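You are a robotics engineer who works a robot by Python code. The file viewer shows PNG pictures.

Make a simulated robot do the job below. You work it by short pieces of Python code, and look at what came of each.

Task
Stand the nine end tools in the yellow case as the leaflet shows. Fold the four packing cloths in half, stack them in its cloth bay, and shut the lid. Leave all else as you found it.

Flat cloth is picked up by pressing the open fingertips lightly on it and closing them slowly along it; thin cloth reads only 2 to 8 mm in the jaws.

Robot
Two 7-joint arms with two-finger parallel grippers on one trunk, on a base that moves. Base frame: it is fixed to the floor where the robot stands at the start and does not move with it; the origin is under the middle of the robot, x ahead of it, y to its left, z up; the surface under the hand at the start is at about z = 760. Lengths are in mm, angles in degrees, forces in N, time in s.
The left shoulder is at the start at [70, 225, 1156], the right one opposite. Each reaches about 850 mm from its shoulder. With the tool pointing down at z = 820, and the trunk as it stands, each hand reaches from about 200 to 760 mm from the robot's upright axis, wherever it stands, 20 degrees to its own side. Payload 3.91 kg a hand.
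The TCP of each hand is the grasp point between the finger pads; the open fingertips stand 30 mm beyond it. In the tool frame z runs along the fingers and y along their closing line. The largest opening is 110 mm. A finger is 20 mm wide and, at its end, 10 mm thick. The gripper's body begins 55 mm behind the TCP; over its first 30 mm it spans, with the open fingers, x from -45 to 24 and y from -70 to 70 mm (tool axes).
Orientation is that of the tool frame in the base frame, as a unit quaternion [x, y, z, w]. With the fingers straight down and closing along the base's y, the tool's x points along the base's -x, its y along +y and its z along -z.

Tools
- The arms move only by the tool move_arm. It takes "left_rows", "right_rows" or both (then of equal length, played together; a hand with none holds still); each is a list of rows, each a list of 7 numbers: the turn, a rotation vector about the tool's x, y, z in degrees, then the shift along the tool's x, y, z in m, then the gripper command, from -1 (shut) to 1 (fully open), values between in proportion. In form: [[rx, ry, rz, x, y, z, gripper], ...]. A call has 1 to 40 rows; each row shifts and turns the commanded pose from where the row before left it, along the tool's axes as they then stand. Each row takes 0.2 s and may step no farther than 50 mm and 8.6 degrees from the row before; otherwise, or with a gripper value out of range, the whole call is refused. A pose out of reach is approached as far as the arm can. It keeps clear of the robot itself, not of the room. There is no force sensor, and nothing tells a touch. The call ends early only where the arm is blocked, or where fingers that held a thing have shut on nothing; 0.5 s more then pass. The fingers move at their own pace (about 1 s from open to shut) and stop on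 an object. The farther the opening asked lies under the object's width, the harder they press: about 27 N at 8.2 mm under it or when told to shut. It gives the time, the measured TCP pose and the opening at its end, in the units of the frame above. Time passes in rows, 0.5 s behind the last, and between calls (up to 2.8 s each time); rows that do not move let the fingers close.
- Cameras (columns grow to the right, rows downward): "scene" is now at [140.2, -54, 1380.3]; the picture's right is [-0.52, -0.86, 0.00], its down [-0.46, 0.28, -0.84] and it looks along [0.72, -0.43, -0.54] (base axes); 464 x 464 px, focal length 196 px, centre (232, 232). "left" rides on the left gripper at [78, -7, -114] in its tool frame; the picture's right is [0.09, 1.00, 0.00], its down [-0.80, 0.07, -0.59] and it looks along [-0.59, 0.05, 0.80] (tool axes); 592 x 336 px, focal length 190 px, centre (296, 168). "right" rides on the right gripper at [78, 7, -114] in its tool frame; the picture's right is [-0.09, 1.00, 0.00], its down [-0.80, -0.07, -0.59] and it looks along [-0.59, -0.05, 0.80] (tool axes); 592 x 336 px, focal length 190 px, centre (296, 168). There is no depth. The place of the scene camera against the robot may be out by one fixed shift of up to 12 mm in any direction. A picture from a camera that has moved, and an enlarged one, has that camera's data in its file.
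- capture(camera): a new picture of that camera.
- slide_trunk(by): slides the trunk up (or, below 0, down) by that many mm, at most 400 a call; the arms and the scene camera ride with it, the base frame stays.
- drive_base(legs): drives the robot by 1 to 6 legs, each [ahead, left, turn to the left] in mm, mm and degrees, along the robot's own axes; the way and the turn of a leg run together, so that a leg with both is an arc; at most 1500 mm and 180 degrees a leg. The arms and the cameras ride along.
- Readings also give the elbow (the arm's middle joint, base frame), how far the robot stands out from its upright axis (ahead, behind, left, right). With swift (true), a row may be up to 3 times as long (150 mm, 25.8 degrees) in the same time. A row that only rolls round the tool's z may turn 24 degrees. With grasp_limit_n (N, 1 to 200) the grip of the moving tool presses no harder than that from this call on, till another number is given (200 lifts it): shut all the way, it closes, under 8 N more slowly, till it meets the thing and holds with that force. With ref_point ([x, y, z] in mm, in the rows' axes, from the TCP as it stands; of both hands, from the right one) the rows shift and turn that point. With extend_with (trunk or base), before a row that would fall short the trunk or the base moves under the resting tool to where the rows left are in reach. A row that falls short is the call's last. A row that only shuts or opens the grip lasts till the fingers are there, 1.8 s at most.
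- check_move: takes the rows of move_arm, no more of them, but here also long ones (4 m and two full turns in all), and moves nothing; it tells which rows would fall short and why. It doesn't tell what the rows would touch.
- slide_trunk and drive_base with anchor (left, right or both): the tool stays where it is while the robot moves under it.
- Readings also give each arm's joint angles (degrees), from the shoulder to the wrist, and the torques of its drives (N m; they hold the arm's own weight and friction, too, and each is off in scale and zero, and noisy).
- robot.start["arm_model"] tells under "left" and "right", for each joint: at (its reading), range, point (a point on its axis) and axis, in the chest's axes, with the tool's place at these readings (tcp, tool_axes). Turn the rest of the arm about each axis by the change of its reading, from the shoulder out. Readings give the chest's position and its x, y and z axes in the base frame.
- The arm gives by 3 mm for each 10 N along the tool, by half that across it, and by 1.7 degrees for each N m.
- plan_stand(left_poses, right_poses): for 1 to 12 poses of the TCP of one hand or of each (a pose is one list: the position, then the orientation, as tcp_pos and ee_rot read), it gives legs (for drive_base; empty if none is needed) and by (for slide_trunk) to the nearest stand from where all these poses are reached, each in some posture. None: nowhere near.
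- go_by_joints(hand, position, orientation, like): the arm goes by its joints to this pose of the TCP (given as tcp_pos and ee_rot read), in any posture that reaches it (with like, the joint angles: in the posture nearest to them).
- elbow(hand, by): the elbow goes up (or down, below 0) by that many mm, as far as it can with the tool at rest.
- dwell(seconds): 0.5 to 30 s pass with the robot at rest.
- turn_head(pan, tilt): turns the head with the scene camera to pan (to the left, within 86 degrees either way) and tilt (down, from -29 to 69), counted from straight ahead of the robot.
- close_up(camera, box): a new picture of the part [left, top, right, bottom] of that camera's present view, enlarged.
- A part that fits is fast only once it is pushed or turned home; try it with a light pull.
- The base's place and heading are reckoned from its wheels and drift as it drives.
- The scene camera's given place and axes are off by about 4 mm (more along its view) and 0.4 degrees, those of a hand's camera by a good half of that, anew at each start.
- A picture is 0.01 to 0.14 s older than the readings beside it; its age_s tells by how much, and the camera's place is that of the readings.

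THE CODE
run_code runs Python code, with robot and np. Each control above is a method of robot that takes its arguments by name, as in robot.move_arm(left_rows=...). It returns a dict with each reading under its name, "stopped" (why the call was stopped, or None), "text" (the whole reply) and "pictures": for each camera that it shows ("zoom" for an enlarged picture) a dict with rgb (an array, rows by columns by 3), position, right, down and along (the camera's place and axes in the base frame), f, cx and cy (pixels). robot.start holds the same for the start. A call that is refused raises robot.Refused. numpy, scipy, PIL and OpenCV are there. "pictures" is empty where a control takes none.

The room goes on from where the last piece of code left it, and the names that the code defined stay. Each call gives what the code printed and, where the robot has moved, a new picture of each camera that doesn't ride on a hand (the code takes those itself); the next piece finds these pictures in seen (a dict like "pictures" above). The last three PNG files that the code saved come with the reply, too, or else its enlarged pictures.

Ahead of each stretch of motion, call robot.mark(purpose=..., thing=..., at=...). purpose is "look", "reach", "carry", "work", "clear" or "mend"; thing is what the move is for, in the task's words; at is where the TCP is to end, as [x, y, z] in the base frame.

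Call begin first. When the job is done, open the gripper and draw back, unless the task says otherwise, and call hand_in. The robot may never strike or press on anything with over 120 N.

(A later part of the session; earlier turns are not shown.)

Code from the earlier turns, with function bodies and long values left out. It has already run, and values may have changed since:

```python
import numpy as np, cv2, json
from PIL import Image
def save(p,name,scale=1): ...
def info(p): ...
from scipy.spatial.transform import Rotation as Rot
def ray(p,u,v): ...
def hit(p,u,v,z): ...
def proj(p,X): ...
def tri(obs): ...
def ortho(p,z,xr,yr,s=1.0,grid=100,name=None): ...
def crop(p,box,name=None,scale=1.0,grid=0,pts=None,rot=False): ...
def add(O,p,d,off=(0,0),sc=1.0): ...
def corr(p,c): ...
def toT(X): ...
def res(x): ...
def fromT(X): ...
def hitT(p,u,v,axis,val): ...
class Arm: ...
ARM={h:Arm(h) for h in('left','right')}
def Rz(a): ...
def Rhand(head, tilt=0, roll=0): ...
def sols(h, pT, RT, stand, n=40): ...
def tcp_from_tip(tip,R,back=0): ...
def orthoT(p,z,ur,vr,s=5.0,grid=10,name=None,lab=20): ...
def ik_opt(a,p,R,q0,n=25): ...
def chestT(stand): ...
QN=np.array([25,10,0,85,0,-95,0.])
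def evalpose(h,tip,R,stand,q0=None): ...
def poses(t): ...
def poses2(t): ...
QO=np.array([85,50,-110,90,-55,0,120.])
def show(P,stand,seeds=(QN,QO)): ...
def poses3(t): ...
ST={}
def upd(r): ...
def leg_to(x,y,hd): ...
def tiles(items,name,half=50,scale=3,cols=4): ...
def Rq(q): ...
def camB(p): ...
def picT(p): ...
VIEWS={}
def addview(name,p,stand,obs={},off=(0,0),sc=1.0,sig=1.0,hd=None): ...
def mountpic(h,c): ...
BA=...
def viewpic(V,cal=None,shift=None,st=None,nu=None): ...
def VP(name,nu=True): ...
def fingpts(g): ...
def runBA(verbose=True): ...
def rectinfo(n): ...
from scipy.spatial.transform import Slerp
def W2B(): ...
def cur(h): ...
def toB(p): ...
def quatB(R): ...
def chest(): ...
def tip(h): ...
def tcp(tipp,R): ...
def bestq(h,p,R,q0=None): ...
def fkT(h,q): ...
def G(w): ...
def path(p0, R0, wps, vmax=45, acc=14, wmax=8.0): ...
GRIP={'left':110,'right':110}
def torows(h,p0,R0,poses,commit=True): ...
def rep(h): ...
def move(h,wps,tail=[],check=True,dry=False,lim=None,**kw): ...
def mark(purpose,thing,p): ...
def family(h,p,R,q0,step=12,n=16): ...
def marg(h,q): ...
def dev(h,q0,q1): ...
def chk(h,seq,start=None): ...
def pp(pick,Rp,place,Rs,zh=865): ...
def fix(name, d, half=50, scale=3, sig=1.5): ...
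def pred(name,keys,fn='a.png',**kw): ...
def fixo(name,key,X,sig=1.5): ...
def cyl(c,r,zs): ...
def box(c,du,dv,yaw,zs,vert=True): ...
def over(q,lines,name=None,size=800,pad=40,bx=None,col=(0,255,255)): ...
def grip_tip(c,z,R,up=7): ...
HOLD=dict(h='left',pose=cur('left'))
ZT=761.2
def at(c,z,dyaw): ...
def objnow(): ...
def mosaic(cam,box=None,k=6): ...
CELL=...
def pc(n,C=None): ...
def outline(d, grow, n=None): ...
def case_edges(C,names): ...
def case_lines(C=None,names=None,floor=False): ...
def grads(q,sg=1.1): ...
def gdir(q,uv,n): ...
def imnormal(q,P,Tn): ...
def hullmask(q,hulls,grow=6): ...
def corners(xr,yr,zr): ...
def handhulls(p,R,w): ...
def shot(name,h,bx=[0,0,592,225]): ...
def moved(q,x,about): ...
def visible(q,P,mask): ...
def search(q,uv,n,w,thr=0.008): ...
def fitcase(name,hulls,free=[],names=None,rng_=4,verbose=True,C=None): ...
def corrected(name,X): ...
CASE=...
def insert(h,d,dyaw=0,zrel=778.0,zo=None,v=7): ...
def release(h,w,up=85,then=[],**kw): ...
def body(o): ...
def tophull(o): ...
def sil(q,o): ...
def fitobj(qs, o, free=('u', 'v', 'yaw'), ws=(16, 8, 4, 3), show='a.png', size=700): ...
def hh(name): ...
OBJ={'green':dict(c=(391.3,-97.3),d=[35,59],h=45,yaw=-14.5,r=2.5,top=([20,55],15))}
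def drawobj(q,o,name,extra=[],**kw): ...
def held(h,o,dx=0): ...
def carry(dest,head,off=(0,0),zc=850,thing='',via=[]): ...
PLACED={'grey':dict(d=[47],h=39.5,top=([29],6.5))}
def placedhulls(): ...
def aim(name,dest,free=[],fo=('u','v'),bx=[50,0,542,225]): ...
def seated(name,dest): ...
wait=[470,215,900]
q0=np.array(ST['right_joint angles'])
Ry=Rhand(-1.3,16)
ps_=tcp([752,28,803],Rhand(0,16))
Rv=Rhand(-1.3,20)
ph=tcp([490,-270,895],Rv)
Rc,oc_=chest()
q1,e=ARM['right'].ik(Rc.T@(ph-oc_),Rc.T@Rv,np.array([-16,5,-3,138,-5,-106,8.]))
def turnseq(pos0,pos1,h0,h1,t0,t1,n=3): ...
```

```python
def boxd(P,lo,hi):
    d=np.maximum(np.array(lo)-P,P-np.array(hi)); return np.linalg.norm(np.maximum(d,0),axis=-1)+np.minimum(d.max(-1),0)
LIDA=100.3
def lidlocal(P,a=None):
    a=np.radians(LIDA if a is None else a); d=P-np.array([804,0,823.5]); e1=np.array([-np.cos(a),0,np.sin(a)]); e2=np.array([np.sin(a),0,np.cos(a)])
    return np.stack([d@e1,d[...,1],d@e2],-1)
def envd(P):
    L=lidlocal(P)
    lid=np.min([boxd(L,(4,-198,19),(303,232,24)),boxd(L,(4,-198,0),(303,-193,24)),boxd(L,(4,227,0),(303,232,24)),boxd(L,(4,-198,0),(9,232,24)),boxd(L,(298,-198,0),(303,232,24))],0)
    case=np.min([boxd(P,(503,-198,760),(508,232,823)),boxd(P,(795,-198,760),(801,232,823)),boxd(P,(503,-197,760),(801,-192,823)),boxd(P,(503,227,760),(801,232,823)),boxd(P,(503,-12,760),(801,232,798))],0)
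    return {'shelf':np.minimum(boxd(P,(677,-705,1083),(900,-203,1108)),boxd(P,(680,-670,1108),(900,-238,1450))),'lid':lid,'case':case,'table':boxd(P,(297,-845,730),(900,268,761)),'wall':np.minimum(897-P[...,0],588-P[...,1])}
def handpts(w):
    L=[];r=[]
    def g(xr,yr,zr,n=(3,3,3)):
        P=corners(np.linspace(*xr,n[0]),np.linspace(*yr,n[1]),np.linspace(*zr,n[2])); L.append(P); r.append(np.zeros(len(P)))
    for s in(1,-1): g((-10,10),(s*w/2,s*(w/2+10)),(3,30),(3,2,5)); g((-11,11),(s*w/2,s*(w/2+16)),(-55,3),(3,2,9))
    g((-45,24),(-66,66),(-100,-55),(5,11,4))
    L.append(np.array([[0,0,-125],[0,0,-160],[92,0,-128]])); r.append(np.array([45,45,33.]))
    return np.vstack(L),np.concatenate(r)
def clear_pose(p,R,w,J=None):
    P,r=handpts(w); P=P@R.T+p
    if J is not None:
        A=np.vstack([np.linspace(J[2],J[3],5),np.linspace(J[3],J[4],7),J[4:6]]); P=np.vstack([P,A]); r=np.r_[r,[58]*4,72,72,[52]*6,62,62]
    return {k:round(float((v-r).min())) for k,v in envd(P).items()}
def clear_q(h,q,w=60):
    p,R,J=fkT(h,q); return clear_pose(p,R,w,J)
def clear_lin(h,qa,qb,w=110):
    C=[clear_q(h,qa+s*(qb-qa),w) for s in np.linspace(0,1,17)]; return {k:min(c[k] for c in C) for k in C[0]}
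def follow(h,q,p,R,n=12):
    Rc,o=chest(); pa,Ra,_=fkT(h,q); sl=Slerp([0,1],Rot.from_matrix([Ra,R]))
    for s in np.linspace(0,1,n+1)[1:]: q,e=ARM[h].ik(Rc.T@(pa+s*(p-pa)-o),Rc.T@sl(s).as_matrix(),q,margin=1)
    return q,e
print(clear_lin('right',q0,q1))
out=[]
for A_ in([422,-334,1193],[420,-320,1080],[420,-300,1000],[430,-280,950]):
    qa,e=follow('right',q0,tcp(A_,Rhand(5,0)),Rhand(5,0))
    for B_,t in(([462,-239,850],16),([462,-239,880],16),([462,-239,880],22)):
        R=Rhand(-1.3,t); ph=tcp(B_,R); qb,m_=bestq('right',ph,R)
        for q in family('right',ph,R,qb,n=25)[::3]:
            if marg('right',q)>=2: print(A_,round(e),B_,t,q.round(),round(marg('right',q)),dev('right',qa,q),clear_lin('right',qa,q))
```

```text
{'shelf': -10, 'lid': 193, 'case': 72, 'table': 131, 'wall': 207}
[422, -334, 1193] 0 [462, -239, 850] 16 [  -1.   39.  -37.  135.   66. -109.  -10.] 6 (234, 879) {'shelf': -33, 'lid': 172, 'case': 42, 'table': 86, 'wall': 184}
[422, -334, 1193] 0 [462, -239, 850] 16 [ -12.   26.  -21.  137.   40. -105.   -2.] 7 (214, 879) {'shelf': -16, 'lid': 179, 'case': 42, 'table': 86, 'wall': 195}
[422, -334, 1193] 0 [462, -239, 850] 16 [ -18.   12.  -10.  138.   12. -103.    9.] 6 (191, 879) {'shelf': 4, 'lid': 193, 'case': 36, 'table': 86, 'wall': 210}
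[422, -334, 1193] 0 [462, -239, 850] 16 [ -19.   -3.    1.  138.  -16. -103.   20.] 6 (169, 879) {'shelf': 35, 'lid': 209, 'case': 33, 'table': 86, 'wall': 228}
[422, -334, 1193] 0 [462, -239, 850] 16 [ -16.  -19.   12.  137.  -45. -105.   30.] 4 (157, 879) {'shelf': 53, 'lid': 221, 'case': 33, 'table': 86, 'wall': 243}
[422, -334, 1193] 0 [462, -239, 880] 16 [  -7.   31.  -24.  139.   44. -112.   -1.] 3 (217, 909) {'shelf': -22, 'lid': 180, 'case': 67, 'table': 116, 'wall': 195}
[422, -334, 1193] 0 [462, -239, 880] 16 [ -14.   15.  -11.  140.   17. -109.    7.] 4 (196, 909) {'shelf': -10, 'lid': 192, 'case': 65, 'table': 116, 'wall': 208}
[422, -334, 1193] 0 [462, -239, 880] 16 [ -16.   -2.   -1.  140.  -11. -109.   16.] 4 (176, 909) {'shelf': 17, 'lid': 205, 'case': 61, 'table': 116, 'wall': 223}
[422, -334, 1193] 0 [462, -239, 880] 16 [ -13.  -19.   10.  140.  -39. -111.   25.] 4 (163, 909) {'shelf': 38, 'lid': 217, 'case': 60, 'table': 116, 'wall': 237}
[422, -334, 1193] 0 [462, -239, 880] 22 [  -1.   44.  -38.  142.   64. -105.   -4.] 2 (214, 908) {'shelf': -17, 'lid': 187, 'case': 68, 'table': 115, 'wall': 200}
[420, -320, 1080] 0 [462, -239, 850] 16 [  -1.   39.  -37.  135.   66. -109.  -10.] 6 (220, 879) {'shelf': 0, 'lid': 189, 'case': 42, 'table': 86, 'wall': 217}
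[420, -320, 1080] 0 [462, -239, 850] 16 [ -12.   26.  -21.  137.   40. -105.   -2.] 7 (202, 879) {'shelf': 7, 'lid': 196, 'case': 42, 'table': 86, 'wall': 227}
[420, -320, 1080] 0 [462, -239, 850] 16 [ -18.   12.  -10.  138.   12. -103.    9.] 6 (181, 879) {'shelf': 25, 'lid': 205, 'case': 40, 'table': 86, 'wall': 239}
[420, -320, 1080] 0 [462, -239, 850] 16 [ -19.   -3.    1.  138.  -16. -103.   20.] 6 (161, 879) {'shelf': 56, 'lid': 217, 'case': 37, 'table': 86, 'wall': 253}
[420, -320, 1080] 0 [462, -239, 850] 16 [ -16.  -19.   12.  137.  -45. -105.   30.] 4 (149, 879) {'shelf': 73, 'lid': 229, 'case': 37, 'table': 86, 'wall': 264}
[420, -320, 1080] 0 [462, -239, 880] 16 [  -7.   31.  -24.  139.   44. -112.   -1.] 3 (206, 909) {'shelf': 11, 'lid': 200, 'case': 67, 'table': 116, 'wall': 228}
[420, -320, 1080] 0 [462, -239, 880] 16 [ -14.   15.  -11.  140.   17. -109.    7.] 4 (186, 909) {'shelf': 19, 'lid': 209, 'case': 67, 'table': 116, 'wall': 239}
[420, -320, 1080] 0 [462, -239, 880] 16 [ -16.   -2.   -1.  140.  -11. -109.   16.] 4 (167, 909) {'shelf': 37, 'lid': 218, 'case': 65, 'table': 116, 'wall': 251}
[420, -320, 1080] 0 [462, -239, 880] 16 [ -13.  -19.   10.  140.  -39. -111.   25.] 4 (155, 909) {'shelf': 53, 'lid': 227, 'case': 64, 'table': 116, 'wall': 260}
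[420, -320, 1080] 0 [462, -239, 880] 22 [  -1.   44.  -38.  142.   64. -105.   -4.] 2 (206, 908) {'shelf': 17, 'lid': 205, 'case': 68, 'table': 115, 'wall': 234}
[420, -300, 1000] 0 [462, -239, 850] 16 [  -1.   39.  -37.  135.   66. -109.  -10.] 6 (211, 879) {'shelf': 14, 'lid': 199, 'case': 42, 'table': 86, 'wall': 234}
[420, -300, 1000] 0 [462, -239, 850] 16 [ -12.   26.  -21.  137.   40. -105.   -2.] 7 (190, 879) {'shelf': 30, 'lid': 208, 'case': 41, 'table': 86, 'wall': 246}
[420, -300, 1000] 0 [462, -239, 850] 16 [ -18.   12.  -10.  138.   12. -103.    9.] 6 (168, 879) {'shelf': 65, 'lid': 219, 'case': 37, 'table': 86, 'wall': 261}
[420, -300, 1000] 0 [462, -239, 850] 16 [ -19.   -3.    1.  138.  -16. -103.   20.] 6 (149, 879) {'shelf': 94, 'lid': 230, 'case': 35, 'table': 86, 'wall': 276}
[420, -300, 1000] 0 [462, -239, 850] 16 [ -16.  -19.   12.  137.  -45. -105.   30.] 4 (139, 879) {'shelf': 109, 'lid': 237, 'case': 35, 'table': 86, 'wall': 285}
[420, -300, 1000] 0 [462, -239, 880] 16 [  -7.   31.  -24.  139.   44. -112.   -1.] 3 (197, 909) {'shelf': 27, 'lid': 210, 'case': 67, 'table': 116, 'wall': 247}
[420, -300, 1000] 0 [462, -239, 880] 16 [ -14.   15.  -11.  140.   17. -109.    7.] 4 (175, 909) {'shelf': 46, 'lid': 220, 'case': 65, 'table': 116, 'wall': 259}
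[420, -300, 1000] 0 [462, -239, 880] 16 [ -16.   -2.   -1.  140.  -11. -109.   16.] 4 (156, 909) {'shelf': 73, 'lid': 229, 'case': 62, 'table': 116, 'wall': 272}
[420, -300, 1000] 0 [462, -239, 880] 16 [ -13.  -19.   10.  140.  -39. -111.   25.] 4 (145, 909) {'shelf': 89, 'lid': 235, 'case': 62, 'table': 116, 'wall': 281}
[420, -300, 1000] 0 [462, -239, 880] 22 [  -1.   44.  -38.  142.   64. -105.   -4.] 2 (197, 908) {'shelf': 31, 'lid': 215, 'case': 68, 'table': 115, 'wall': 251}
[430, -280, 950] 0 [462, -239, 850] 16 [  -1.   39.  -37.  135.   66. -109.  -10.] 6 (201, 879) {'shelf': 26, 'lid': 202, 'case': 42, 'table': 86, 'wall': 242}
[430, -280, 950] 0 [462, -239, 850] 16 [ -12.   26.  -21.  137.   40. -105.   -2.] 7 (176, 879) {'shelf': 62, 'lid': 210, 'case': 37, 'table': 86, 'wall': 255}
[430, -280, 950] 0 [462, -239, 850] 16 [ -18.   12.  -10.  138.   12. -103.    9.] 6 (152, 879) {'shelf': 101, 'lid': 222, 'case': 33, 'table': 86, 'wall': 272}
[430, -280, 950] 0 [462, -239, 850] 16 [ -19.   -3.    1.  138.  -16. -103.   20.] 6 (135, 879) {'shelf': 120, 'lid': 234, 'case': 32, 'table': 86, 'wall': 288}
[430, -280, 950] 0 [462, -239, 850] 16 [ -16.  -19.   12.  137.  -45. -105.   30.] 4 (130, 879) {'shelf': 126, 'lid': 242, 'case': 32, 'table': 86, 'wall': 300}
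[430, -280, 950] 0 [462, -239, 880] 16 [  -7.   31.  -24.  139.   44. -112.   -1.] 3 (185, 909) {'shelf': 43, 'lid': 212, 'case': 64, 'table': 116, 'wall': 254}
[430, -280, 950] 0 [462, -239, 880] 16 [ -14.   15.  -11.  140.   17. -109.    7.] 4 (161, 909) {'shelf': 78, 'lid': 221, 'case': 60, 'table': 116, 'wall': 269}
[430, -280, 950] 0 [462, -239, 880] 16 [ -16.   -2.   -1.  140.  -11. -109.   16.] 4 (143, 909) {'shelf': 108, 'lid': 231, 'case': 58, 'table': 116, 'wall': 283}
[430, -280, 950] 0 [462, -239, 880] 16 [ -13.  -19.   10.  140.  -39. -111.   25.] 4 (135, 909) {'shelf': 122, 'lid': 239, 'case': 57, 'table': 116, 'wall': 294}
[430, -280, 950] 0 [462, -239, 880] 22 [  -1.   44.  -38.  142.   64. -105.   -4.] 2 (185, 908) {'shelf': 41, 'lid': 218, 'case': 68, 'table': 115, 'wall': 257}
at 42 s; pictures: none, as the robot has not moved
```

```python
Ry=Rhand(-1.3,17); oy=OBJ['yellow']; tp=grip_tip(oy['c'],788,Ry,8)
mark('reach','yellow end tool',tcp(tp,Ry))
move('right',[dict(p=tcp([422,-298,985],Rhand(5,0)),R=Rhand(5,0),w=56)])
qa=np.array(ST['right_joint angles']); ph=tcp([tp[0],tp[1],862],Ry); Rc,oc_=chest()
qb,e=ARM['right'].ik(Rc.T@(ph-oc_),Rc.T@Ry,np.array([-18,2,-3,139,-5,-105,15.])); c=clear_lin('right',qa,qb,56); print(qb,e,dev('right',qa,qb),c)
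if c['shelf']>60:
    r=upd(robot.go_by_joints(hand='right',position=toB(ph),orientation=quatB(Ry),like=[float(x) for x in qb])); print(r['stopped'],r['time']); rep('right')
    print(chk('right',pp(tp,Ry,(752,28),Rhand(0,17),872)[1:]))
```

```text
8 rows; stopped: None t 44.3
right tip [ 421.  -298.6  985.8] head 5.1 tilt 0.1 roll 0.1 w 55.7 q [ -9. 130.  18. 140. -60.  28. 158.] elbow [ 231. -501. 1388.] chest z 1195.5
[ -19.3    2.9   -3.1  140.    -5.3 -104.    15.6] 0.0017081881084526683 (153, 891) {'shelf': 95, 'lid': 234, 'case': 53, 'table': 98, 'wall': 284}
Traceback (most recent call last):
  File "code51", line 8, in <module>
    r=upd(robot.go_by_joints(hand='right',position=toB(ph),orientation=quatB(Ry),like=[float(x) for x in qb])); print(r['stopped'],r['time']); rep('right')
          ~~~~~~~~~~~~~~~~~~^^^^^^^^^^^^^^^^^^^^^^^^^^^^^^^^^^^^^^^^^^^^^^^^^^^^^^^^^^^^^^^^^^^^^^^^^^^^^^^^^
Refused: it found no way there; nothing moved
at 44 s; pictures: scene
```

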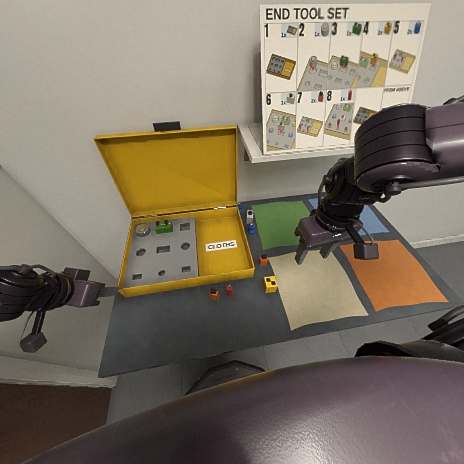

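```python
def tryjoints(h,cands,minshelf=45,mincase=35):
    qa=np.array(ST[h+'_joint angles'])
    for p,R,q in cands:
        c=clear_lin(h,qa,q,GRIP[h]); d=dev(h,qa,q)
        if c['shelf']<minshelf or c['case']<mincase or c['lid']<40 or c['wall']<30 or d[0]>200: print('skip',q.round(),d,c); continue
        try:
            r=upd(robot.go_by_joints(hand=h,position=toB(p),orientation=quatB(R),like=[float(x) for x in q])); print('went',q.round(),d,c,r['stopped'],r['time']); rep(h); return True
        except robot.Refused as e: print('refused',q.round(),d,c,e)
    return False
cands=[]
for z in(862,):
    ph=tcp([tp[0],tp[1],z],Ry)
    F=[q for q in family('right',ph,Ry,qb,step=10,n=25) if 8<q[1]<36]; F.sort(key=lambda q:q[1]); cands+=[(ph,Ry,q) for q in F]
ok=tryjoints('right',cands)
if ok: print(chk('right',pp(tp,Ry,(752,28),Rhand(0,17),872)[1:]))
```

```text
refused [ -18.   12.   -9.  140.   11. -104.   10.] (164, 891) {'shelf': 80, 'lid': 228, 'case': 53, 'table': 98, 'wall': 277} it found no way there; nothing moved
refused [ -17.   16.  -12.  140.   19. -104.    7.] (170, 891) {'shelf': 71, 'lid': 225, 'case': 53, 'table': 98, 'wall': 273} it found no way there; nothing moved
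refused [ -16.   20.  -15.  140.   26. -105.    5.] (176, 891) {'shelf': 62, 'lid': 223, 'case': 53, 'table': 98, 'wall': 269} it found no way there; nothing moved
refused [ -14.   25.  -19.  139.   34. -105.    2.] (183, 891) {'shelf': 53, 'lid': 220, 'case': 53, 'table': 98, 'wall': 265} it found no way there; nothing moved
refused [ -11.   29.  -22.  139.   42. -106.   -0.] (189, 891) {'shelf': 45, 'lid': 218, 'case': 53, 'table': 98, 'wall': 261} it found no way there; nothing moved
skip [  -9.   33.  -26.  139.   49. -107.   -3.] (195, 891) {'shelf': 39, 'lid': 216, 'case': 53, 'table': 98, 'wall': 258}
at 44 s; pictures: scene
```

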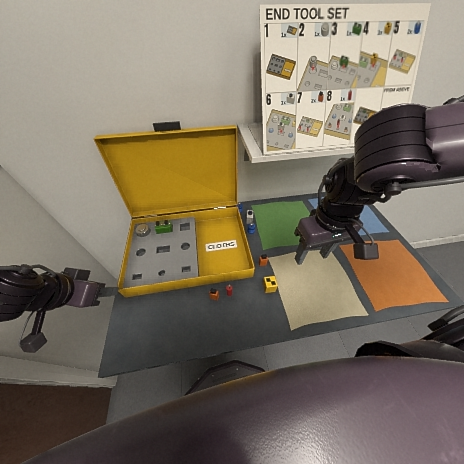

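```python
cands=[]
for tpp,t,hd in(([475,-239,850],14,0),([500,-230,860],17,5),([520,-200,865],20,15),([540,-150,870],22,25),([560,-100,875],25,30)):
    R=Rhand(hd,t); ph=tcp(tpp,R); q,m_=bestq('right',ph,R)
    F=[q for q in family('right',ph,R,q,step=25,n=8) if marg('right',q)>6 and q[1]>0]; F.sort(key=lambda q:q[1]); cands+=[(ph,R,q) for q in F[:3]]
ok=tryjoints('right',cands,mincase=25)
if ok: print(chk('right',pp(tp,Ry,(752,28),Rhand(0,17),872)))
```

```text
refused [ -15.    1.   -2.  135.   -5. -106.   12.] (170, 879) {'shelf': 71, 'lid': 216, 'case': 35, 'table': 87, 'wall': 265} it found no way there; nothing moved
refused [ -14.   11.  -10.  135.   15. -106.    4.] (184, 879) {'shelf': 52, 'lid': 210, 'case': 35, 'table': 87, 'wall': 255} it found no way there; nothing moved
skip [ -10.   21.  -18.  134.   35. -108.   -3.] (200, 879) {'shelf': 30, 'lid': 205, 'case': 35, 'table': 87, 'wall': 246}
refused [ -11.    1.   -3.  133.   -3. -105.    6.] (173, 889) {'shelf': 54, 'lid': 208, 'case': 38, 'table': 96, 'wall': 253} it found no way there; nothing moved
skip [ -10.   10.  -10.  133.   17. -105.   -3.] (189, 889) {'shelf': 34, 'lid': 202, 'case': 38, 'table': 96, 'wall': 245}
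skip [  -6.   20.  -19.  132.   37. -107.  -10.] (208, 889) {'shelf': 16, 'lid': 199, 'case': 38, 'table': 96, 'wall': 236}
skip [  -6.    8.  -14.  130.   21. -103.  -14.] (192, 893) {'shelf': 22, 'lid': 193, 'case': 39, 'table': 101, 'wall': 235}
skip [  -2.   17.  -22.  129.   41. -105.  -23.] (214, 893) {'shelf': 6, 'lid': 190, 'case': 39, 'table': 101, 'wall': 226}
skip [   4.   25.  -31.  128.   60. -108.  -30.] (236, 893) {'shelf': 2, 'lid': 189, 'case': 39, 'table': 101, 'wall': 220}
skip [  -1.    5.  -19.  125.   22. -102.  -21.] (194, 898) {'shelf': 16, 'lid': 178, 'case': 43, 'table': 105, 'wall': 222}
skip [   4.   12.  -26.  124.   42. -103.  -31.] (219, 898) {'shelf': -6, 'lid': 176, 'case': 43, 'table': 98, 'wall': 213}
skip [  10.   18.  -35.  122.   61. -107.  -40.] (245, 898) {'shelf': -11, 'lid': 178, 'case': 43, 'table': 95, 'wall': 205}
skip [  4.   1. -23. 120.  23. -99. -23.] (199, 902) {'shelf': 19, 'lid': 159, 'case': 54, 'table': 96, 'wall': 209}
skip [   8.    7.  -30.  119.   43. -100.  -35.] (225, 902) {'shelf': -11, 'lid': 156, 'case': 54, 'table': 88, 'wall': 200}
skip [  14.   12.  -38.  117.   63. -103.  -45.] (254, 902) {'shelf': -20, 'lid': 160, 'case': 54, 'table': 86, 'wall': 189}
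at 44 s; pictures: scene
```

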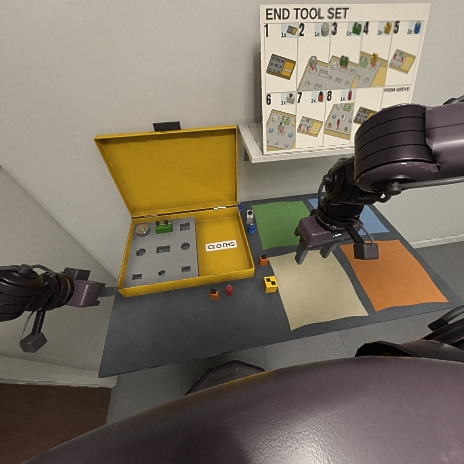

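```python
def track(h,q,seq,n=8,verbose=True):
    # follow a Cartesian way, keeping the joints as far from their limits as the elbow allows
    Rc,o=chest(); a=ARM[h]; out=[]
    for t,R in seq:
        p=tcp(t,R); pa,Ra,_=fkT(h,q); sl=Slerp([0,1],Rot.from_matrix([Ra,R])); mm=99
        for s in np.linspace(0,1,n+1)[1:]:
            q,e,m=ik_opt(a,Rc.T@(pa+s*(p-pa)-o),Rc.T@sl(s).as_matrix(),q,n=3); mm=min(mm,m)
        out.append(q)
        if verbose: print('  ',np.array(t).round(),q.round(),'min margin %.0f'%mm,'elbow',fkT(h,q)[2][3].round())
    return out
qa=np.array(ST['right_joint angles'])
for hd,t,j7 in((-1,20,165),(179,-20,-15),(179,-26,-15)):
    R=Rhand(hd,t); ph=tcp([461,-239,860],R); q,m_=bestq('right',ph,R,np.array([85,60,-100,134,-75,-28,j7])); print(hd,t,q.round(),m_,dev('right',qa,q),clear_lin('right',qa,q,56))
    track('right',q,[((461,-239,788),R),((461,-239,872),R),((600,-100,872),R),((752,28,872),R),((752,28,804),R)])
F=family('right',*cur('right'),qa,n=25)
for q in F[::2]: print(q.round(),round(marg('right',q)),fkT('right',q)[2][3].round())
```

```text
-1 20 [  88.   62. -102.  138.  -78.  -31.  170.] 2.2772579671438393 (66, 888) {'shelf': 192, 'lid': 336, 'case': 52, 'table': 94, 'wall': 406}
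   [ 461 -239  788] [ 64.  63. -92. 130. -68. -44. 155.] min margin 3 elbow [ 321. -523. 1128.]
   [ 461 -239  872] [  89.   63. -101.  139.  -80.  -28.  171.] min margin 1 elbow [ 338. -521. 1191.]
   [ 600 -100  872] [ 91.  28. -99. 100. -77. -20. 168.] min margin -2 elbow [ 445. -375. 1197.]
   [752  28 872] [  90.  -16. -112.   25.  -67.    4.  142.] min margin 6 elbow [ 433. -152. 1187.]
   [752  28 804] [  85.  -21. -138.   23.  -53.   21.  157.] min margin 2 elbow [ 421. -133. 1156.]
179 -20 [ 104.   59. -119.  139.  -70.  -28.   -8.] 5.38478448232766 (56, 888) {'shelf': 156, 'lid': 314, 'case': 52, 'table': 91, 'wall': 371}
   [ 461 -239  788] [  73.   62. -103.  130.  -65.  -42.  -23.] min margin 6 elbow [ 333. -520. 1147.]
   [ 461 -239  872] [ 107.   59. -120.  140.  -71.  -26.   -7.] min margin 4 elbow [ 346. -511. 1236.]
   [ 600 -100  872] [ 106.   23. -119.  103.  -63.  -10.   -5.] min margin 8 elbow [ 443. -352. 1267.]
   [752  28 872] [  93.  -16. -122.   29.  -63.   13.  -31.] min margin 7 elbow [ 434. -153. 1198.]
   [752  28 804] [  85.  -21. -139.   23.  -52.   22.  -22.] min margin 2 elbow [ 421. -134. 1158.]
179 -26 [  96.   61. -114.  141.  -72.  -39.   -8.] 2.7503512285043143 (64, 887) {'shelf': 174, 'lid': 329, 'case': 53, 'table': 88, 'wall': 390}
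   [ 461 -239  788] [ 54.  66. -86. 132. -61. -54. -32.] min margin 4 elbow [ 299. -532. 1114.]
   [ 461 -239  872] [  98.   61. -113.  142.  -74.  -36.   -6.] min margin 2 elbow [ 342. -517. 1210.]
   [ 600 -100  872] [ 106.   23. -119.  107.  -63.  -18.   -2.] min margin 5 elbow [ 443. -353. 1265.]
   [752  28 872] [ 84.  -7. -90.  38. -68. -24. -43.] min margin 16 elbow [ 448. -197. 1165.]
   [752  28 804] [  54.   -6.  -44.   45.  -35.  -68. -100.] min margin 16 elbow [ 403. -210. 1032.]
[-32. 112.  46. 138. -83.  22. 154.] 1 [ 263. -542. 1298.]
[-19. 119.  31. 139. -74.  24. 155.] 5 [ 249. -528. 1339.]
[-10. 130.  18. 140. -60.  28. 157.] 4 [ 232. -498. 1388.]
[ -5. 143.   8. 141. -44.  31. 160.] 3 [ 216. -451. 1436.]
at 44 s; pictures: none, as the robot has not moved
```

```python
Ry=Rhand(-1.3,19); tp=grip_tip(oy['c'],788,Ry,8); cands=[]
for z in(840,860):
    ph=tcp([tp[0],tp[1],z],Ry); q,m_=bestq('right',ph,Ry,np.array([85,60,-100,134,-75,-28,165])); print(q.round(),m_); cands.append((ph,Ry,q))
track('right',cands[0][2],[(tp,Ry),((tp[0],tp[1],850),Rhand(8,19)),((490,-210,872),Rhand(20,19)),((600,-100,872),Rhand(25,19)),((752,28,860),Rhand(0,19)),((752,28,804),Rhand(0,19))])
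ok=tryjoints('right',cands,mincase=25)
if ok: print(chk('right',[(tp,Ry),((tp[0],tp[1],850),Rhand(8,19)),((490,-210,872),Rhand(20,19)),((600,-100,872),Rhand(25,19)),((752,28,860),Rhand(0,19)),((752,28,804),Rhand(0,19))]))
```

```text
[  85.   62. -104.  136.  -75.  -33.  167.] 4.705394865381635
[  88.   62. -102.  138.  -78.  -29.  170.] 2.020407917346404
   [ 460. -239.  788.] [ 66.  62. -94. 129. -68. -42. 156.] min margin 6 elbow [ 325. -521. 1131.]
   [ 460. -239.  850.] [  92.   66. -108.  137.  -69.  -29.  154.] min margin 7 elbow [ 323. -531. 1194.]
   [ 490 -210  872] [  99.   61. -111.  133.  -66.  -21.  143.] min margin 7 elbow [ 343. -517. 1215.]
   [ 600 -100  872] [  98.   33. -108.  104.  -63.  -11.  139.] min margin 14 elbow [ 432. -404. 1226.]
   [752  28 860] [  91.  -18. -124.   26.  -62.   15.  148.] min margin 5 elbow [ 430. -146. 1188.]
   [752  28 804] [  84.  -22. -140.   21.  -52.   24.  157.] min margin 1 elbow [ 419. -130. 1154.]
went [  85.   62. -104.  136.  -75.  -33.  167.] (68, 868) {'shelf': 190, 'lid': 335, 'case': 38, 'table': 76, 'wall': 402} None 48.5
right tip [ 460.5 -239.6  840.3] head -1.4 tilt 19.2 roll -0.1 w 55.7 q [  88.   61. -106.  137.  -74.  -32.  169.] elbow [ 344. -519. 1184.] chest z 1193.6
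right hand would fall short: row 6 (row 6: the arm would meet the robot's body; short by 33.0 mm and 0.0 degrees; another posture of the arm reaches the last pose; with extend_with the robot looks for a place from which the rows are in reach)
at 48 s; pictures: scene
```

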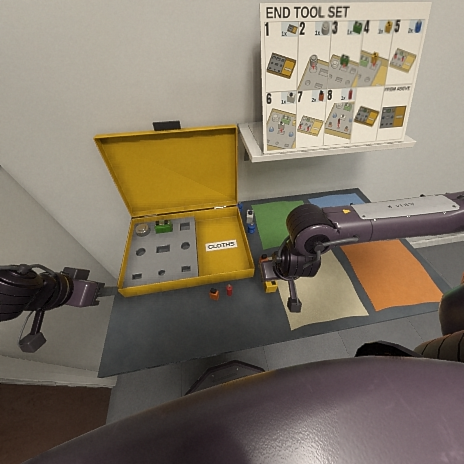

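```python
for t in(22,24,26,28,30):
    R=Rhand(-1.3,t); print(t,chk('right',[((461,-239,812),Rhand(-1.3,(t+19)/2)),((461,-239,789),R),((463,-239,830),Rhand(10,t)),((490,-210,872),Rhand(22,t)),((600,-100,872),Rhand(25,t)),((752,28,860),Rhand(0,t)),((753,28,805),Rhand(0,t))])[:150])
q=shot('R11','right',[50,0,542,225])
m=fitobj([(q,hh('R11'))],OBJ['yellow'],free=('u','v','yaw'),size=500)
pred('R11',['ychk','labTL','labTR','labBL','labBR','gcl','beFL','redtop','blue1','white','foamBR','h1'],'b.png')
MS3=mosaic('scene',[330,70,430,150]); save(MS3,'c.png',1.6)
```

```text
22 every row is in reach
24 every row is in reach
26 every row is in reach
28 every row is in reach
30 every row is in reach
fit [ 456.  -239.6] {'yaw': np.float64(-2.12), 'd': array([35.9, 35.5]), 'h': np.float64(44.75)} n 162 med px 0.34
['ychk', 'labTL', 'labTR', 'labBL', 'labBR', 'gcl', 'beFL', 'redtop', 'blue1', 'white', 'foamBR']
at 48 s; pictures: scene, a.png, b.png, c.png
```

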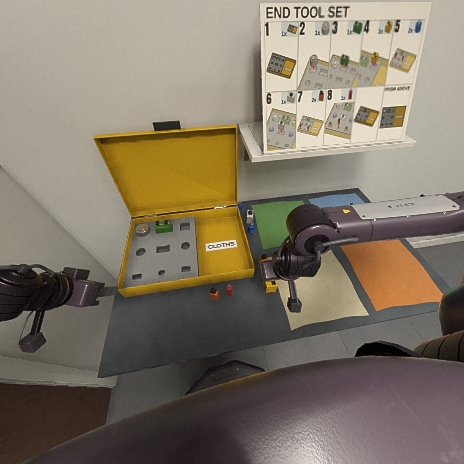

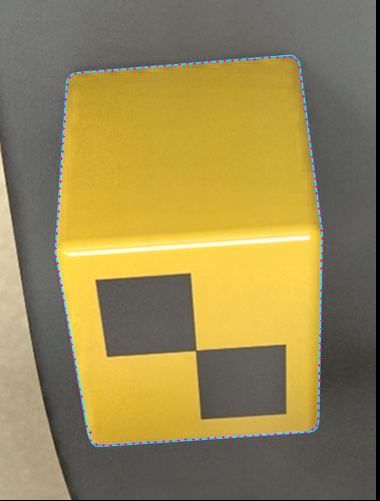

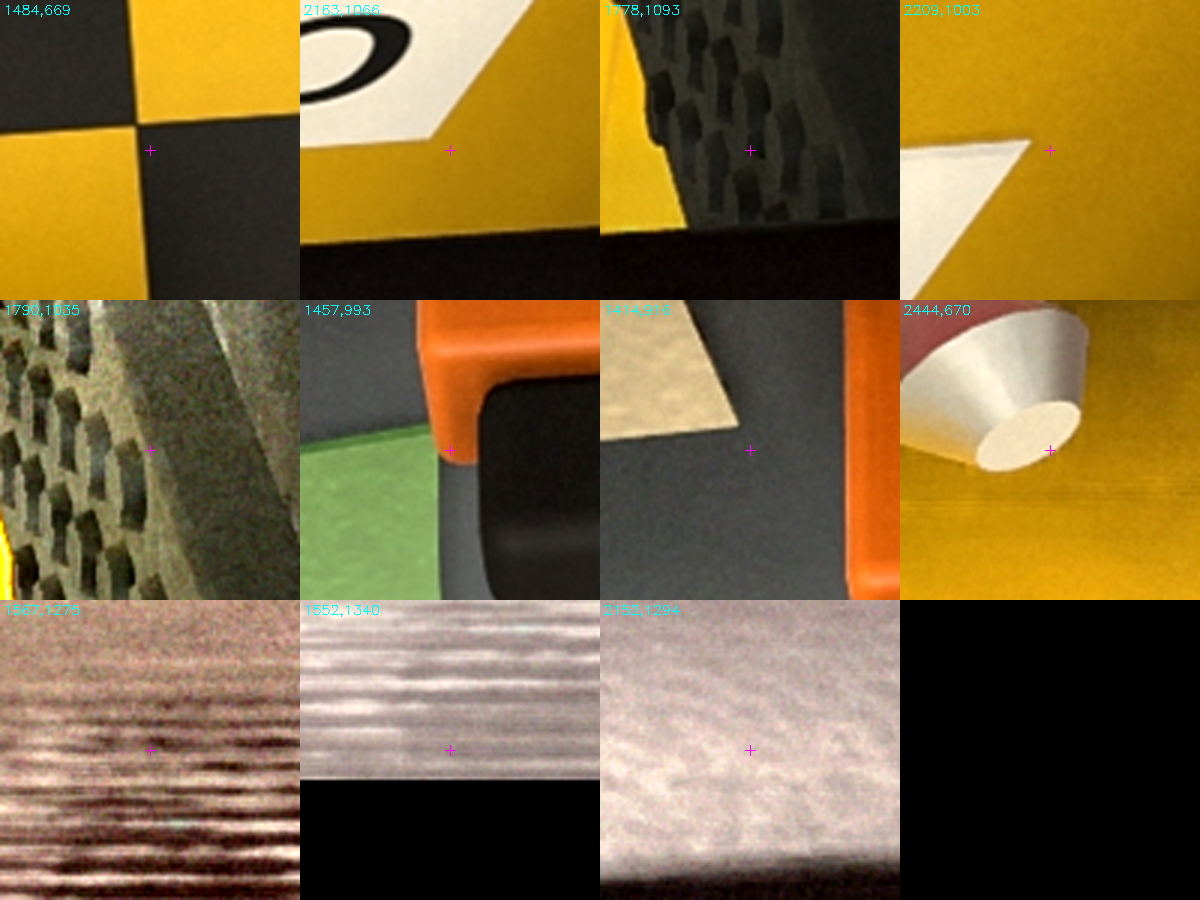

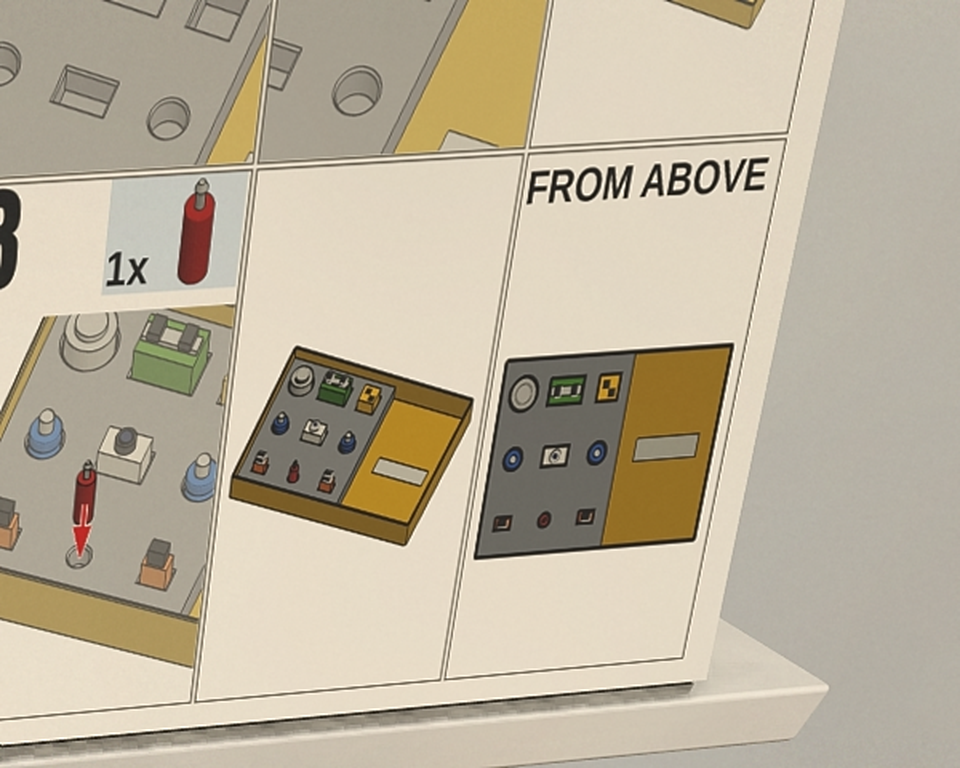

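```python
fix('R11',{'ychk':(136,125),'labTL':(430,139),'beFL':(739,426),'redtop':(1028,436)})
runBA(False); print(BA['cal'],BA['nu']['R11'],BA['nu']['L3'])
PT=BA['pts']; print(PT['ychk'],PT['beFL'],rectinfo('w'))
q=VP('R11',False); m=fitobj([(q,hh('R11'))],OBJ['yellow'],free=('u','v','yaw'),show=None)
oy=dict(m,yaw=-1.6); Ry=Rhand(-1.6,26); tp=grip_tip(oy['c'],789,Ry,8)
move('right',[dict(p=tcp(tp,Ry),R=Ry,v=16,w=56)],tail=[56,0])
q=shot('R12','right',[197,56,395,224]); m=fitobj([(VP('R12',False),hh('R12'))],oy,free=('u','v','yaw'),size=500)
```

```text
{'scene': array([ 0.2,  0.6,  1.4, -0.3, -0.2,  0.1]), 'left': array([-0.1, -2.5, -1.8,  0.1,  0.1,  0.1]), 'right': array([-1.4,  1.1,  1.1, -0. , -0. , -0.4])} [ 0.4  0.5 -0.1 -0.   0.1 -0. ] [ 0.1 -0.4  0.1  0.  -0.   0. ]
[ 457.8 -239.4  805.4] [ 570.7 -268.2  760.6] (array([651.6, 108. , 796.5]), np.float64(49.9), np.float64(30.5), np.float64(0.03))
fit [ 456.2 -239.6] {'yaw': np.float64(-1.62), 'd': array([35.9, 35.5]), 'h': np.float64(44.75)} n 157 med px 0.40
7 rows; stopped: None t 50.7
right tip [ 459.3 -239.8  789.3] head -1.5 tilt 25.6 roll -0.2 w 35.0 q [  80.   62. -114.  134.  -58.  -50.  158.] elbow [ 338. -520. 1159.] chest z 1195.5
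fit [ 456.4 -239.7] {'yaw': np.float64(-1.6), 'd': array([35.9, 35.5]), 'h': np.float64(44.75)} n 112 med px 0.48
at 51 s; pictures: scene, a.png
```

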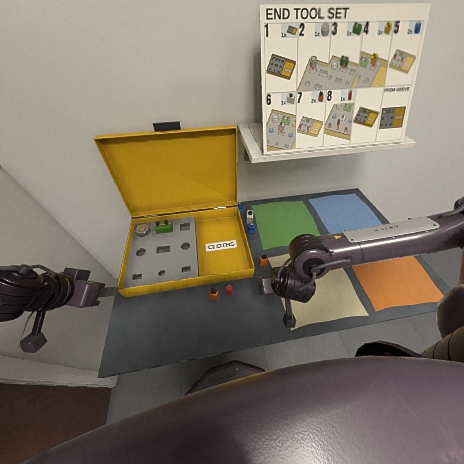

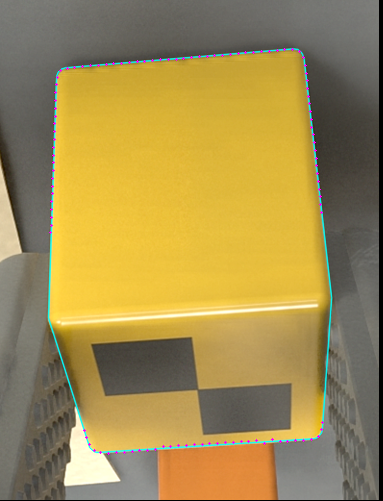

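```python
m=fitobj([(VP('R11',False),hh('R11')),(VP('R12',False),hh('R12'))],dict(oy,z=ZT),free=('u','v','yaw','z','d0','d1','h'),show=None)
def held(h,o,dx=0,centre=True):
    p,R=cur(h); ob=R.T@(np.array([o['c'][0],o['c'][1],o.get('z',ZT)])-p); print('off centre in the jaws %.2f'%ob[1])
    if centre: ob[1]=0
    ob=ob+R.T@(np.cross(R[:,1],[0,0,1])*dx); y=R[:,1]; hd=np.degrees(np.arctan2(-y[0],y[1]))
    HOLD.clear(); HOLD.update(h=h,R=R,ob=ob,hd=hd,p=p,o=dict(o),c0=(p+R@ob)[:2],ryaw=round((o.get('yaw',hd)-hd)/90)*90)
held('right',m)
c=pc('yellow')+[1.2,0.3]; dy=-HOLD['hd']; mark('carry','yellow end tool',at(c,778,dy)['p'])
move('right',[dict(**at(HOLD['c0'],805,11),r=20),dict(**at((487,-210),847,24),r=30),dict(**at((600,-100),850,26),r=60),dict(**at(c,845,dy),r=30),dict(**at(c,810,dy),v=20)])
def aim(name,dest,free=[],fo=('u','v'),bx=[50,0,542,225],ws=(14,8,4,3)):
    h=HOLD['h']; q=shot(name,h,bx); o=objnow(); p,R=cur(h); y=R[:,1]; hd=np.degrees(np.arctan2(-y[0],y[1]))
    m=dict(HOLD['o'],c=o[:2],z=o[2],yaw=hd+HOLD['ryaw']); big=dict(m,d=[x+3 for x in m['d']],z=m['z']-1)
    qf,C=fitcase(name,[body(big)]+tophull(big)+placedhulls(),free=free)
    if free: CASE.update(C); print({k:np.round(v,2).tolist() for k,v in CASE['dims'].items()},round(CASE['pu'],2),round(CASE['pv'],2))
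    oc=corrected(name,o); m.update(c=oc[:2],z=oc[2],yaw=m['yaw']+VIEWS[name]['fit'][0][5]); print('by the grip',oc,'yaw %.2f'%m['yaw'])
    m2=fitobj([(qf,[corrected(name,x) for x in hh(name)])],m,free=fo,ws=ws,show='a.png',size=450) if fo else m
    over(qf,case_lines(CASE,[n for n in CELL if n not in PLACED and np.linalg.norm(pc(n)-pc(dest))<135]),'b.png',size=1100,bx=[300,0,2650,1100])
    print('pocket',pc(dest),'offset by grip',pc(dest)-oc[:2],'by outline',pc(dest)-m2['c'][:2]); return m,m2
m,m2=aim('R13','yellow',fo=('u','v','yaw'))
```

```text
fit [ 456.1 -239.7] {'yaw': np.float64(-1.9), 'd': array([35.8, 35.5]), 'h': np.float64(44.28), 'z': np.float64(761.59)} n 274 med px 0.29
off centre in the jaws 0.11
15 rows; stopped: None t 54.7
right tip [752.6  29.5 839.8] head 0.2 tilt 25.9 roll -0.1 w 35.0 q [  85.   -8. -102.   40.  -63.  -15.  142.] elbow [ 447. -195. 1165.] chest z 1195.2
R13 n 59 59 med px 0.10128944697595343 camera really at [-1.13  0.16  1.22 -0.06 -0.02  0.34] {}
by the grip [748.5  29.6 813.3] yaw 0.52
fit [748.  30.] {'yaw': np.float64(1.44), 'd': array([35.8, 35.5]), 'h': np.float64(44.28), 'z': np.float64(813.28)} n 111 med px 0.42
pocket [748.1  28.2] offset by grip [-0.4 -1.4] by outline [ 0.1 -1.8]
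at 55 s; pictures: scene, a.png, b.png
```

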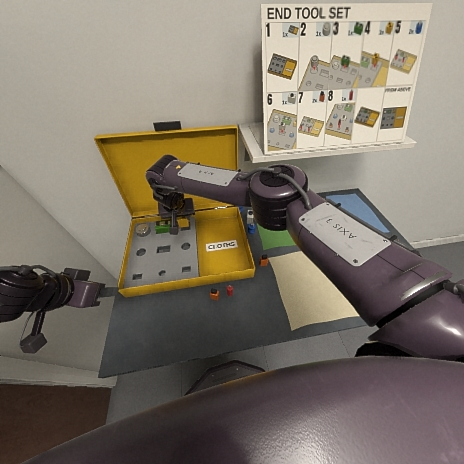

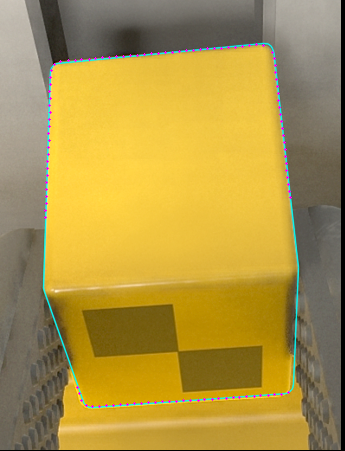

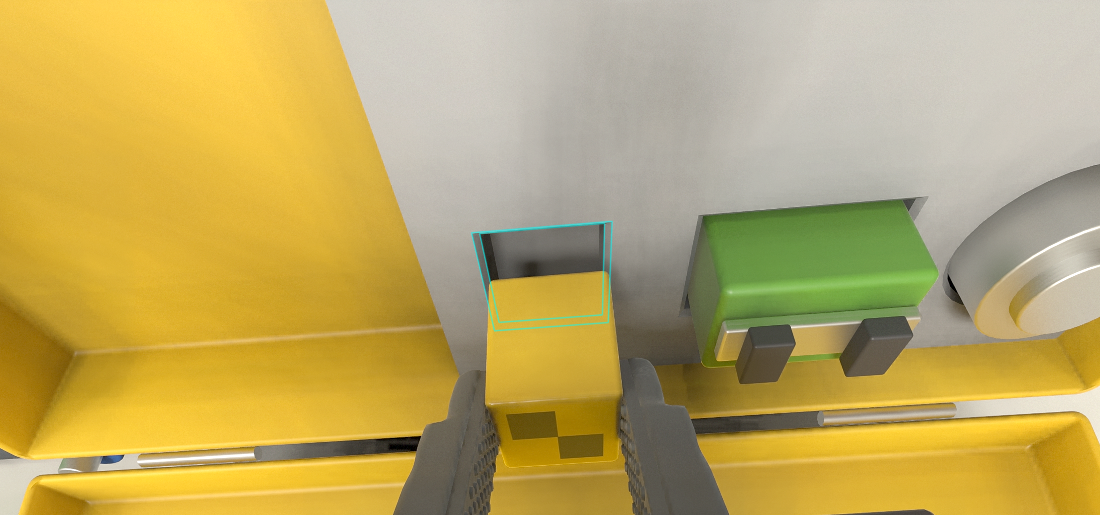

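```python
insert('right',(-0.1,-1.7),dyaw=-0.7,zo=m['z'],zrel=778.0)
seated('R14','yellow')
OBJ['blue1']=dict(c=PT['blue1'][:2],d=[29],h=36,r=2,top=([12.5],14))
OBJ['blue2']=dict(c=PT['blue2'][:2],d=[29],h=36,r=2,top=([12.5],14))
print(PT['blue1'],PT['blue2'],PT['white'])
ims=[]
for n in('S2','L2','R2','R0'):
    q=VP(n); ims.append(cv2.resize(over(q,sum([cyl(OBJ[k]['c'],14.5,[ZT,ZT+36])+cyl(OBJ[k]['c'],6,[ZT+49]) for k in('blue1','blue2')],[]),size=700,pad=25),(380,700)))
Image.fromarray(np.hstack(ims)).save('b.png')
```

```text
6 rows; stopped: None t 56.6
right tip [752.7  27.3 804.4] head -0.6 tilt 25.8 roll 0.0 w 35.0 q [  81.  -10. -103.   35.  -59.  -16.  140.] elbow [ 442. -186. 1144.] chest z 1195.2
R14 n 94 88 med px 0.44720209791316123 camera really at [-1.41 -0.04  1.32  0.21  0.03  0.12] {}
[748.2  27.5 777.9] [748.1  28.2] [21.65, -1.85, 4.39, -1.14, 0.51, -0.21, -0.05]
[ 708.5 -237.1  808.7] [ 829.8 -210.3  814.7] [ 768.5 -245.3  810.7]
at 57 s; pictures: scene, a.png, b.png
```

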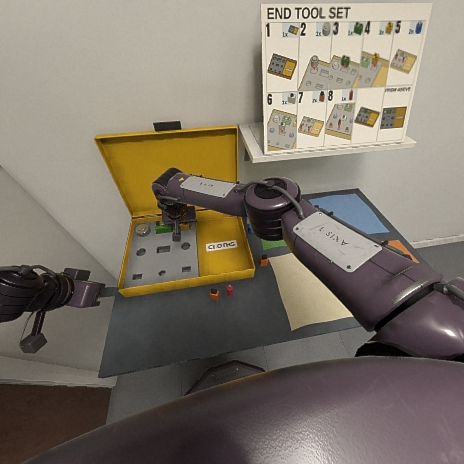

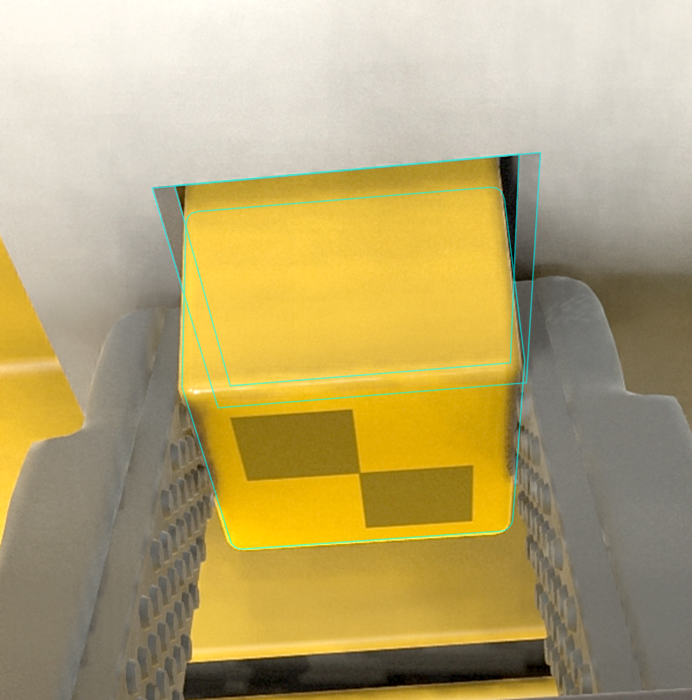

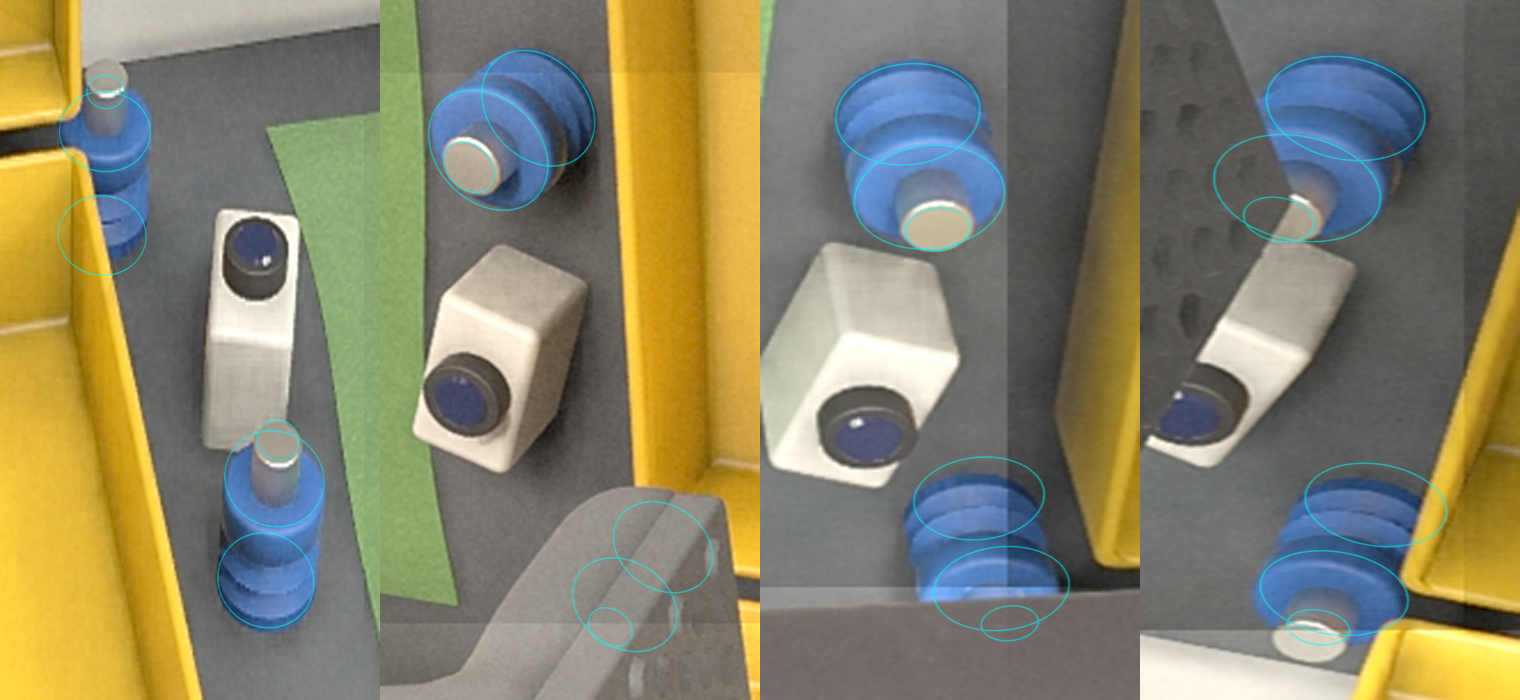

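```python
PLACED['yellow']=dict(d=[35.7,35.5],h=44.5)
def hz(n,k,z): return hit(VP(n),*VIEWS[n]['obs'][k][:2],z)
for k in('blue1','blue2'): print(k,[(n,hz(n,k,808.8)[:2].round(1)) for n in VIEWS if k in VIEWS[n]['obs']])
b2=np.array([835.5,-212.3])
for hd in(50,55,60,65,70):
    print(hd,[(t,{k:v for k,v in clear_pose(tcp([b2[0]+2*np.cos(np.radians(hd)),b2[1]+2*np.sin(np.radians(hd)),802],Rhand(hd,t)),Rhand(hd,t),24).items() if k in('lid','case','wall')}) for t in(32,38,44)])
Re=Rhand(20,28); end=[738,-15,872]; Rc,oc_=chest()
qs,e=follow('right',np.array(ST['right_joint angles']),tcp(end,Re),Re)
F=family('right',tcp(end,Re),Re,qs,n=30); print(qs.round(),[(round(marg('right',q)),round(fkT('right',q)[2][3][2])) for q in F[::2]])
# does a plain least-motion rule foretell the arm's own choice?
qq=np.array([41,9,-13,71,-48,-83,72.])
for t,R in(((394,-99,872),Rhand(-15,24)),((394,-99,824),Rhand(-15,24))): qq,e=follow('left',qq,tcp(t,R),R,n=20)
print(qq.round(),'was [-1 4 -47 121 -58 -101 83]')
qq=np.array([6,10,-53,117,-58,-94,92.])
for t,R in(((394,-99,878),Rhand(-15,24)),((754,108,876),Rhand(0,24)),((754,108,837),Rhand(0,24))): qq,e=follow('left',qq,tcp(t,R),R,n=20)
print(qq.round(),'was [38 0 -12 68 -27 -80 34]')
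```

```text
blue1 [('S0', array([ 708.9, -236.9])), ('L0', array([ 708.5, -237.2])), ('S2', array([ 707.3, -236.9])), ('L2', array([ 708.8, -237. ])), ('R2', array([ 707.7, -237.2]))]
blue2 [('S0', array([ 837.4, -212.7])), ('R0', array([ 835.6, -210.9])), ('S2', array([ 836. , -211.5]))]
50 [(32, {'lid': -1, 'case': 8, 'wall': 14}), (38, {'lid': 1, 'case': 8, 'wall': 20}), (44, {'lid': 3, 'case': 9, 'wall': 27})]
55 [(32, {'lid': 1, 'case': 10, 'wall': 10}), (38, {'lid': 3, 'case': 11, 'wall': 16}), (44, {'lid': 5, 'case': 10, 'wall': 22})]
60 [(32, {'lid': 3, 'case': 12, 'wall': 7}), (38, {'lid': 5, 'case': 12, 'wall': 12}), (44, {'lid': 7, 'case': 12, 'wall': 17})]
65 [(32, {'lid': 5, 'case': 12, 'wall': 4}), (38, {'lid': 7, 'case': 12, 'wall': 8}), (44, {'lid': 8, 'case': 13, 'wall': 12})]
70 [(32, {'lid': 7, 'case': 13, 'wall': 1}), (38, {'lid': 8, 'case': 14, 'wall': 5}), (44, {'lid': 10, 'case': 15, 'wall': 8})]
[  90.   14. -103.   68.  -57.  -13.  129.] [(0, 987), (4, 976), (8, 966), (12, 960), (14, 959), (16, 963), (18, 972), (21, 987), (21, 1009), (16, 1038), (15, 1072), (17, 1110), (21, 1151), (27, 1192), (29, 1233), (15, 1269), (1, 1297)]
[  -4.   -3.  -42.  118.  -72. -104.   90.] was [-1 4 -47 121 -58 -101 83]
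[ 41.   2. -15.  64. -40. -77.  48.] was [38 0 -12 68 -27 -80 34]
at 57 s; pictures: none, as the robot has not moved
```

```python
def foresee(h,wps,w=None,q=None):
    q=np.array(ST[h+'_joint angles']) if q is None else q; C=[]; mm=99
    for wp in wps:
        pa,Ra,_=fkT(h,q); R=wp.get('R',Ra); sl=Slerp([0,1],Rot.from_matrix([Ra,R]))
        for s in np.linspace(0,1,7)[1:]:
            q,e=follow(h,q,pa+s*(wp['p']-pa),sl(s).as_matrix(),n=3); C.append(clear_q(h,q,GRIP[h] if w is None else w)); mm=min(mm,marg(h,q)-e)
    print('foreseen q',q.round(),'margin %.0f'%mm,'elbow',fkT(h,q)[2][3].round(),{k:min(c[k] for c in C) for k in C[0]}); return q
mark('clear','yellow end tool',tcp(end,Re)); p0,R0=cur('right')
release('right',44,then=[dict(p=p0+[-6,0,52],r=14),dict(p=tcp(end,Re),R=Re,w=32)])
b1=np.array([708.3,-237.0]); Rb1=Rhand(20,26)
def stem_tip(c,R,z=801.0,fw=4): 
    f=np.cross(R[:,1],[0,0,1]); return np.array([c[0]+fw*f[0],c[1]+fw*f[1],z])
tp=stem_tip(b1,Rb1); mark('reach','blue end tool',tcp(tp,Rb1))
r=upd(robot.elbow(hand='right',by=965-ST['right_elbow'][2])); rep('right')
wps=[dict(p=tcp([tp[0]-12,tp[1],866],Rb1),R=Rb1,w=32,r=35),dict(p=tcp([tp[0],tp[1],828],Rb1),v=20)]
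foresee('right',wps)
```

```text
9 rows; stopped: None t 59.2
right tip [736.9 -15.4 872.7] head 20.1 tilt 28.0 roll -0.1 w 32.2 q [  90.   14. -102.   69.  -57.  -14.  129.] elbow [ 461. -306. 1194.] chest z 1197.8
right tip [736.2 -14.9 872.4] head 20.1 tilt 28.0 roll -0.0 w 32.2 q [ 38.  -5. -18.  74. -38. -81.  43.] elbow [ 355. -233.  971.] chest z 1195.3
foreseen q [ 24.  -1.  17.  86. -56. -84.  26.] margin 13 elbow [ 302. -263.  931.] {'shelf': 0, 'lid': 75, 'case': 15, 'table': 63, 'wall': 146}
at 62 s; pictures: scene
```

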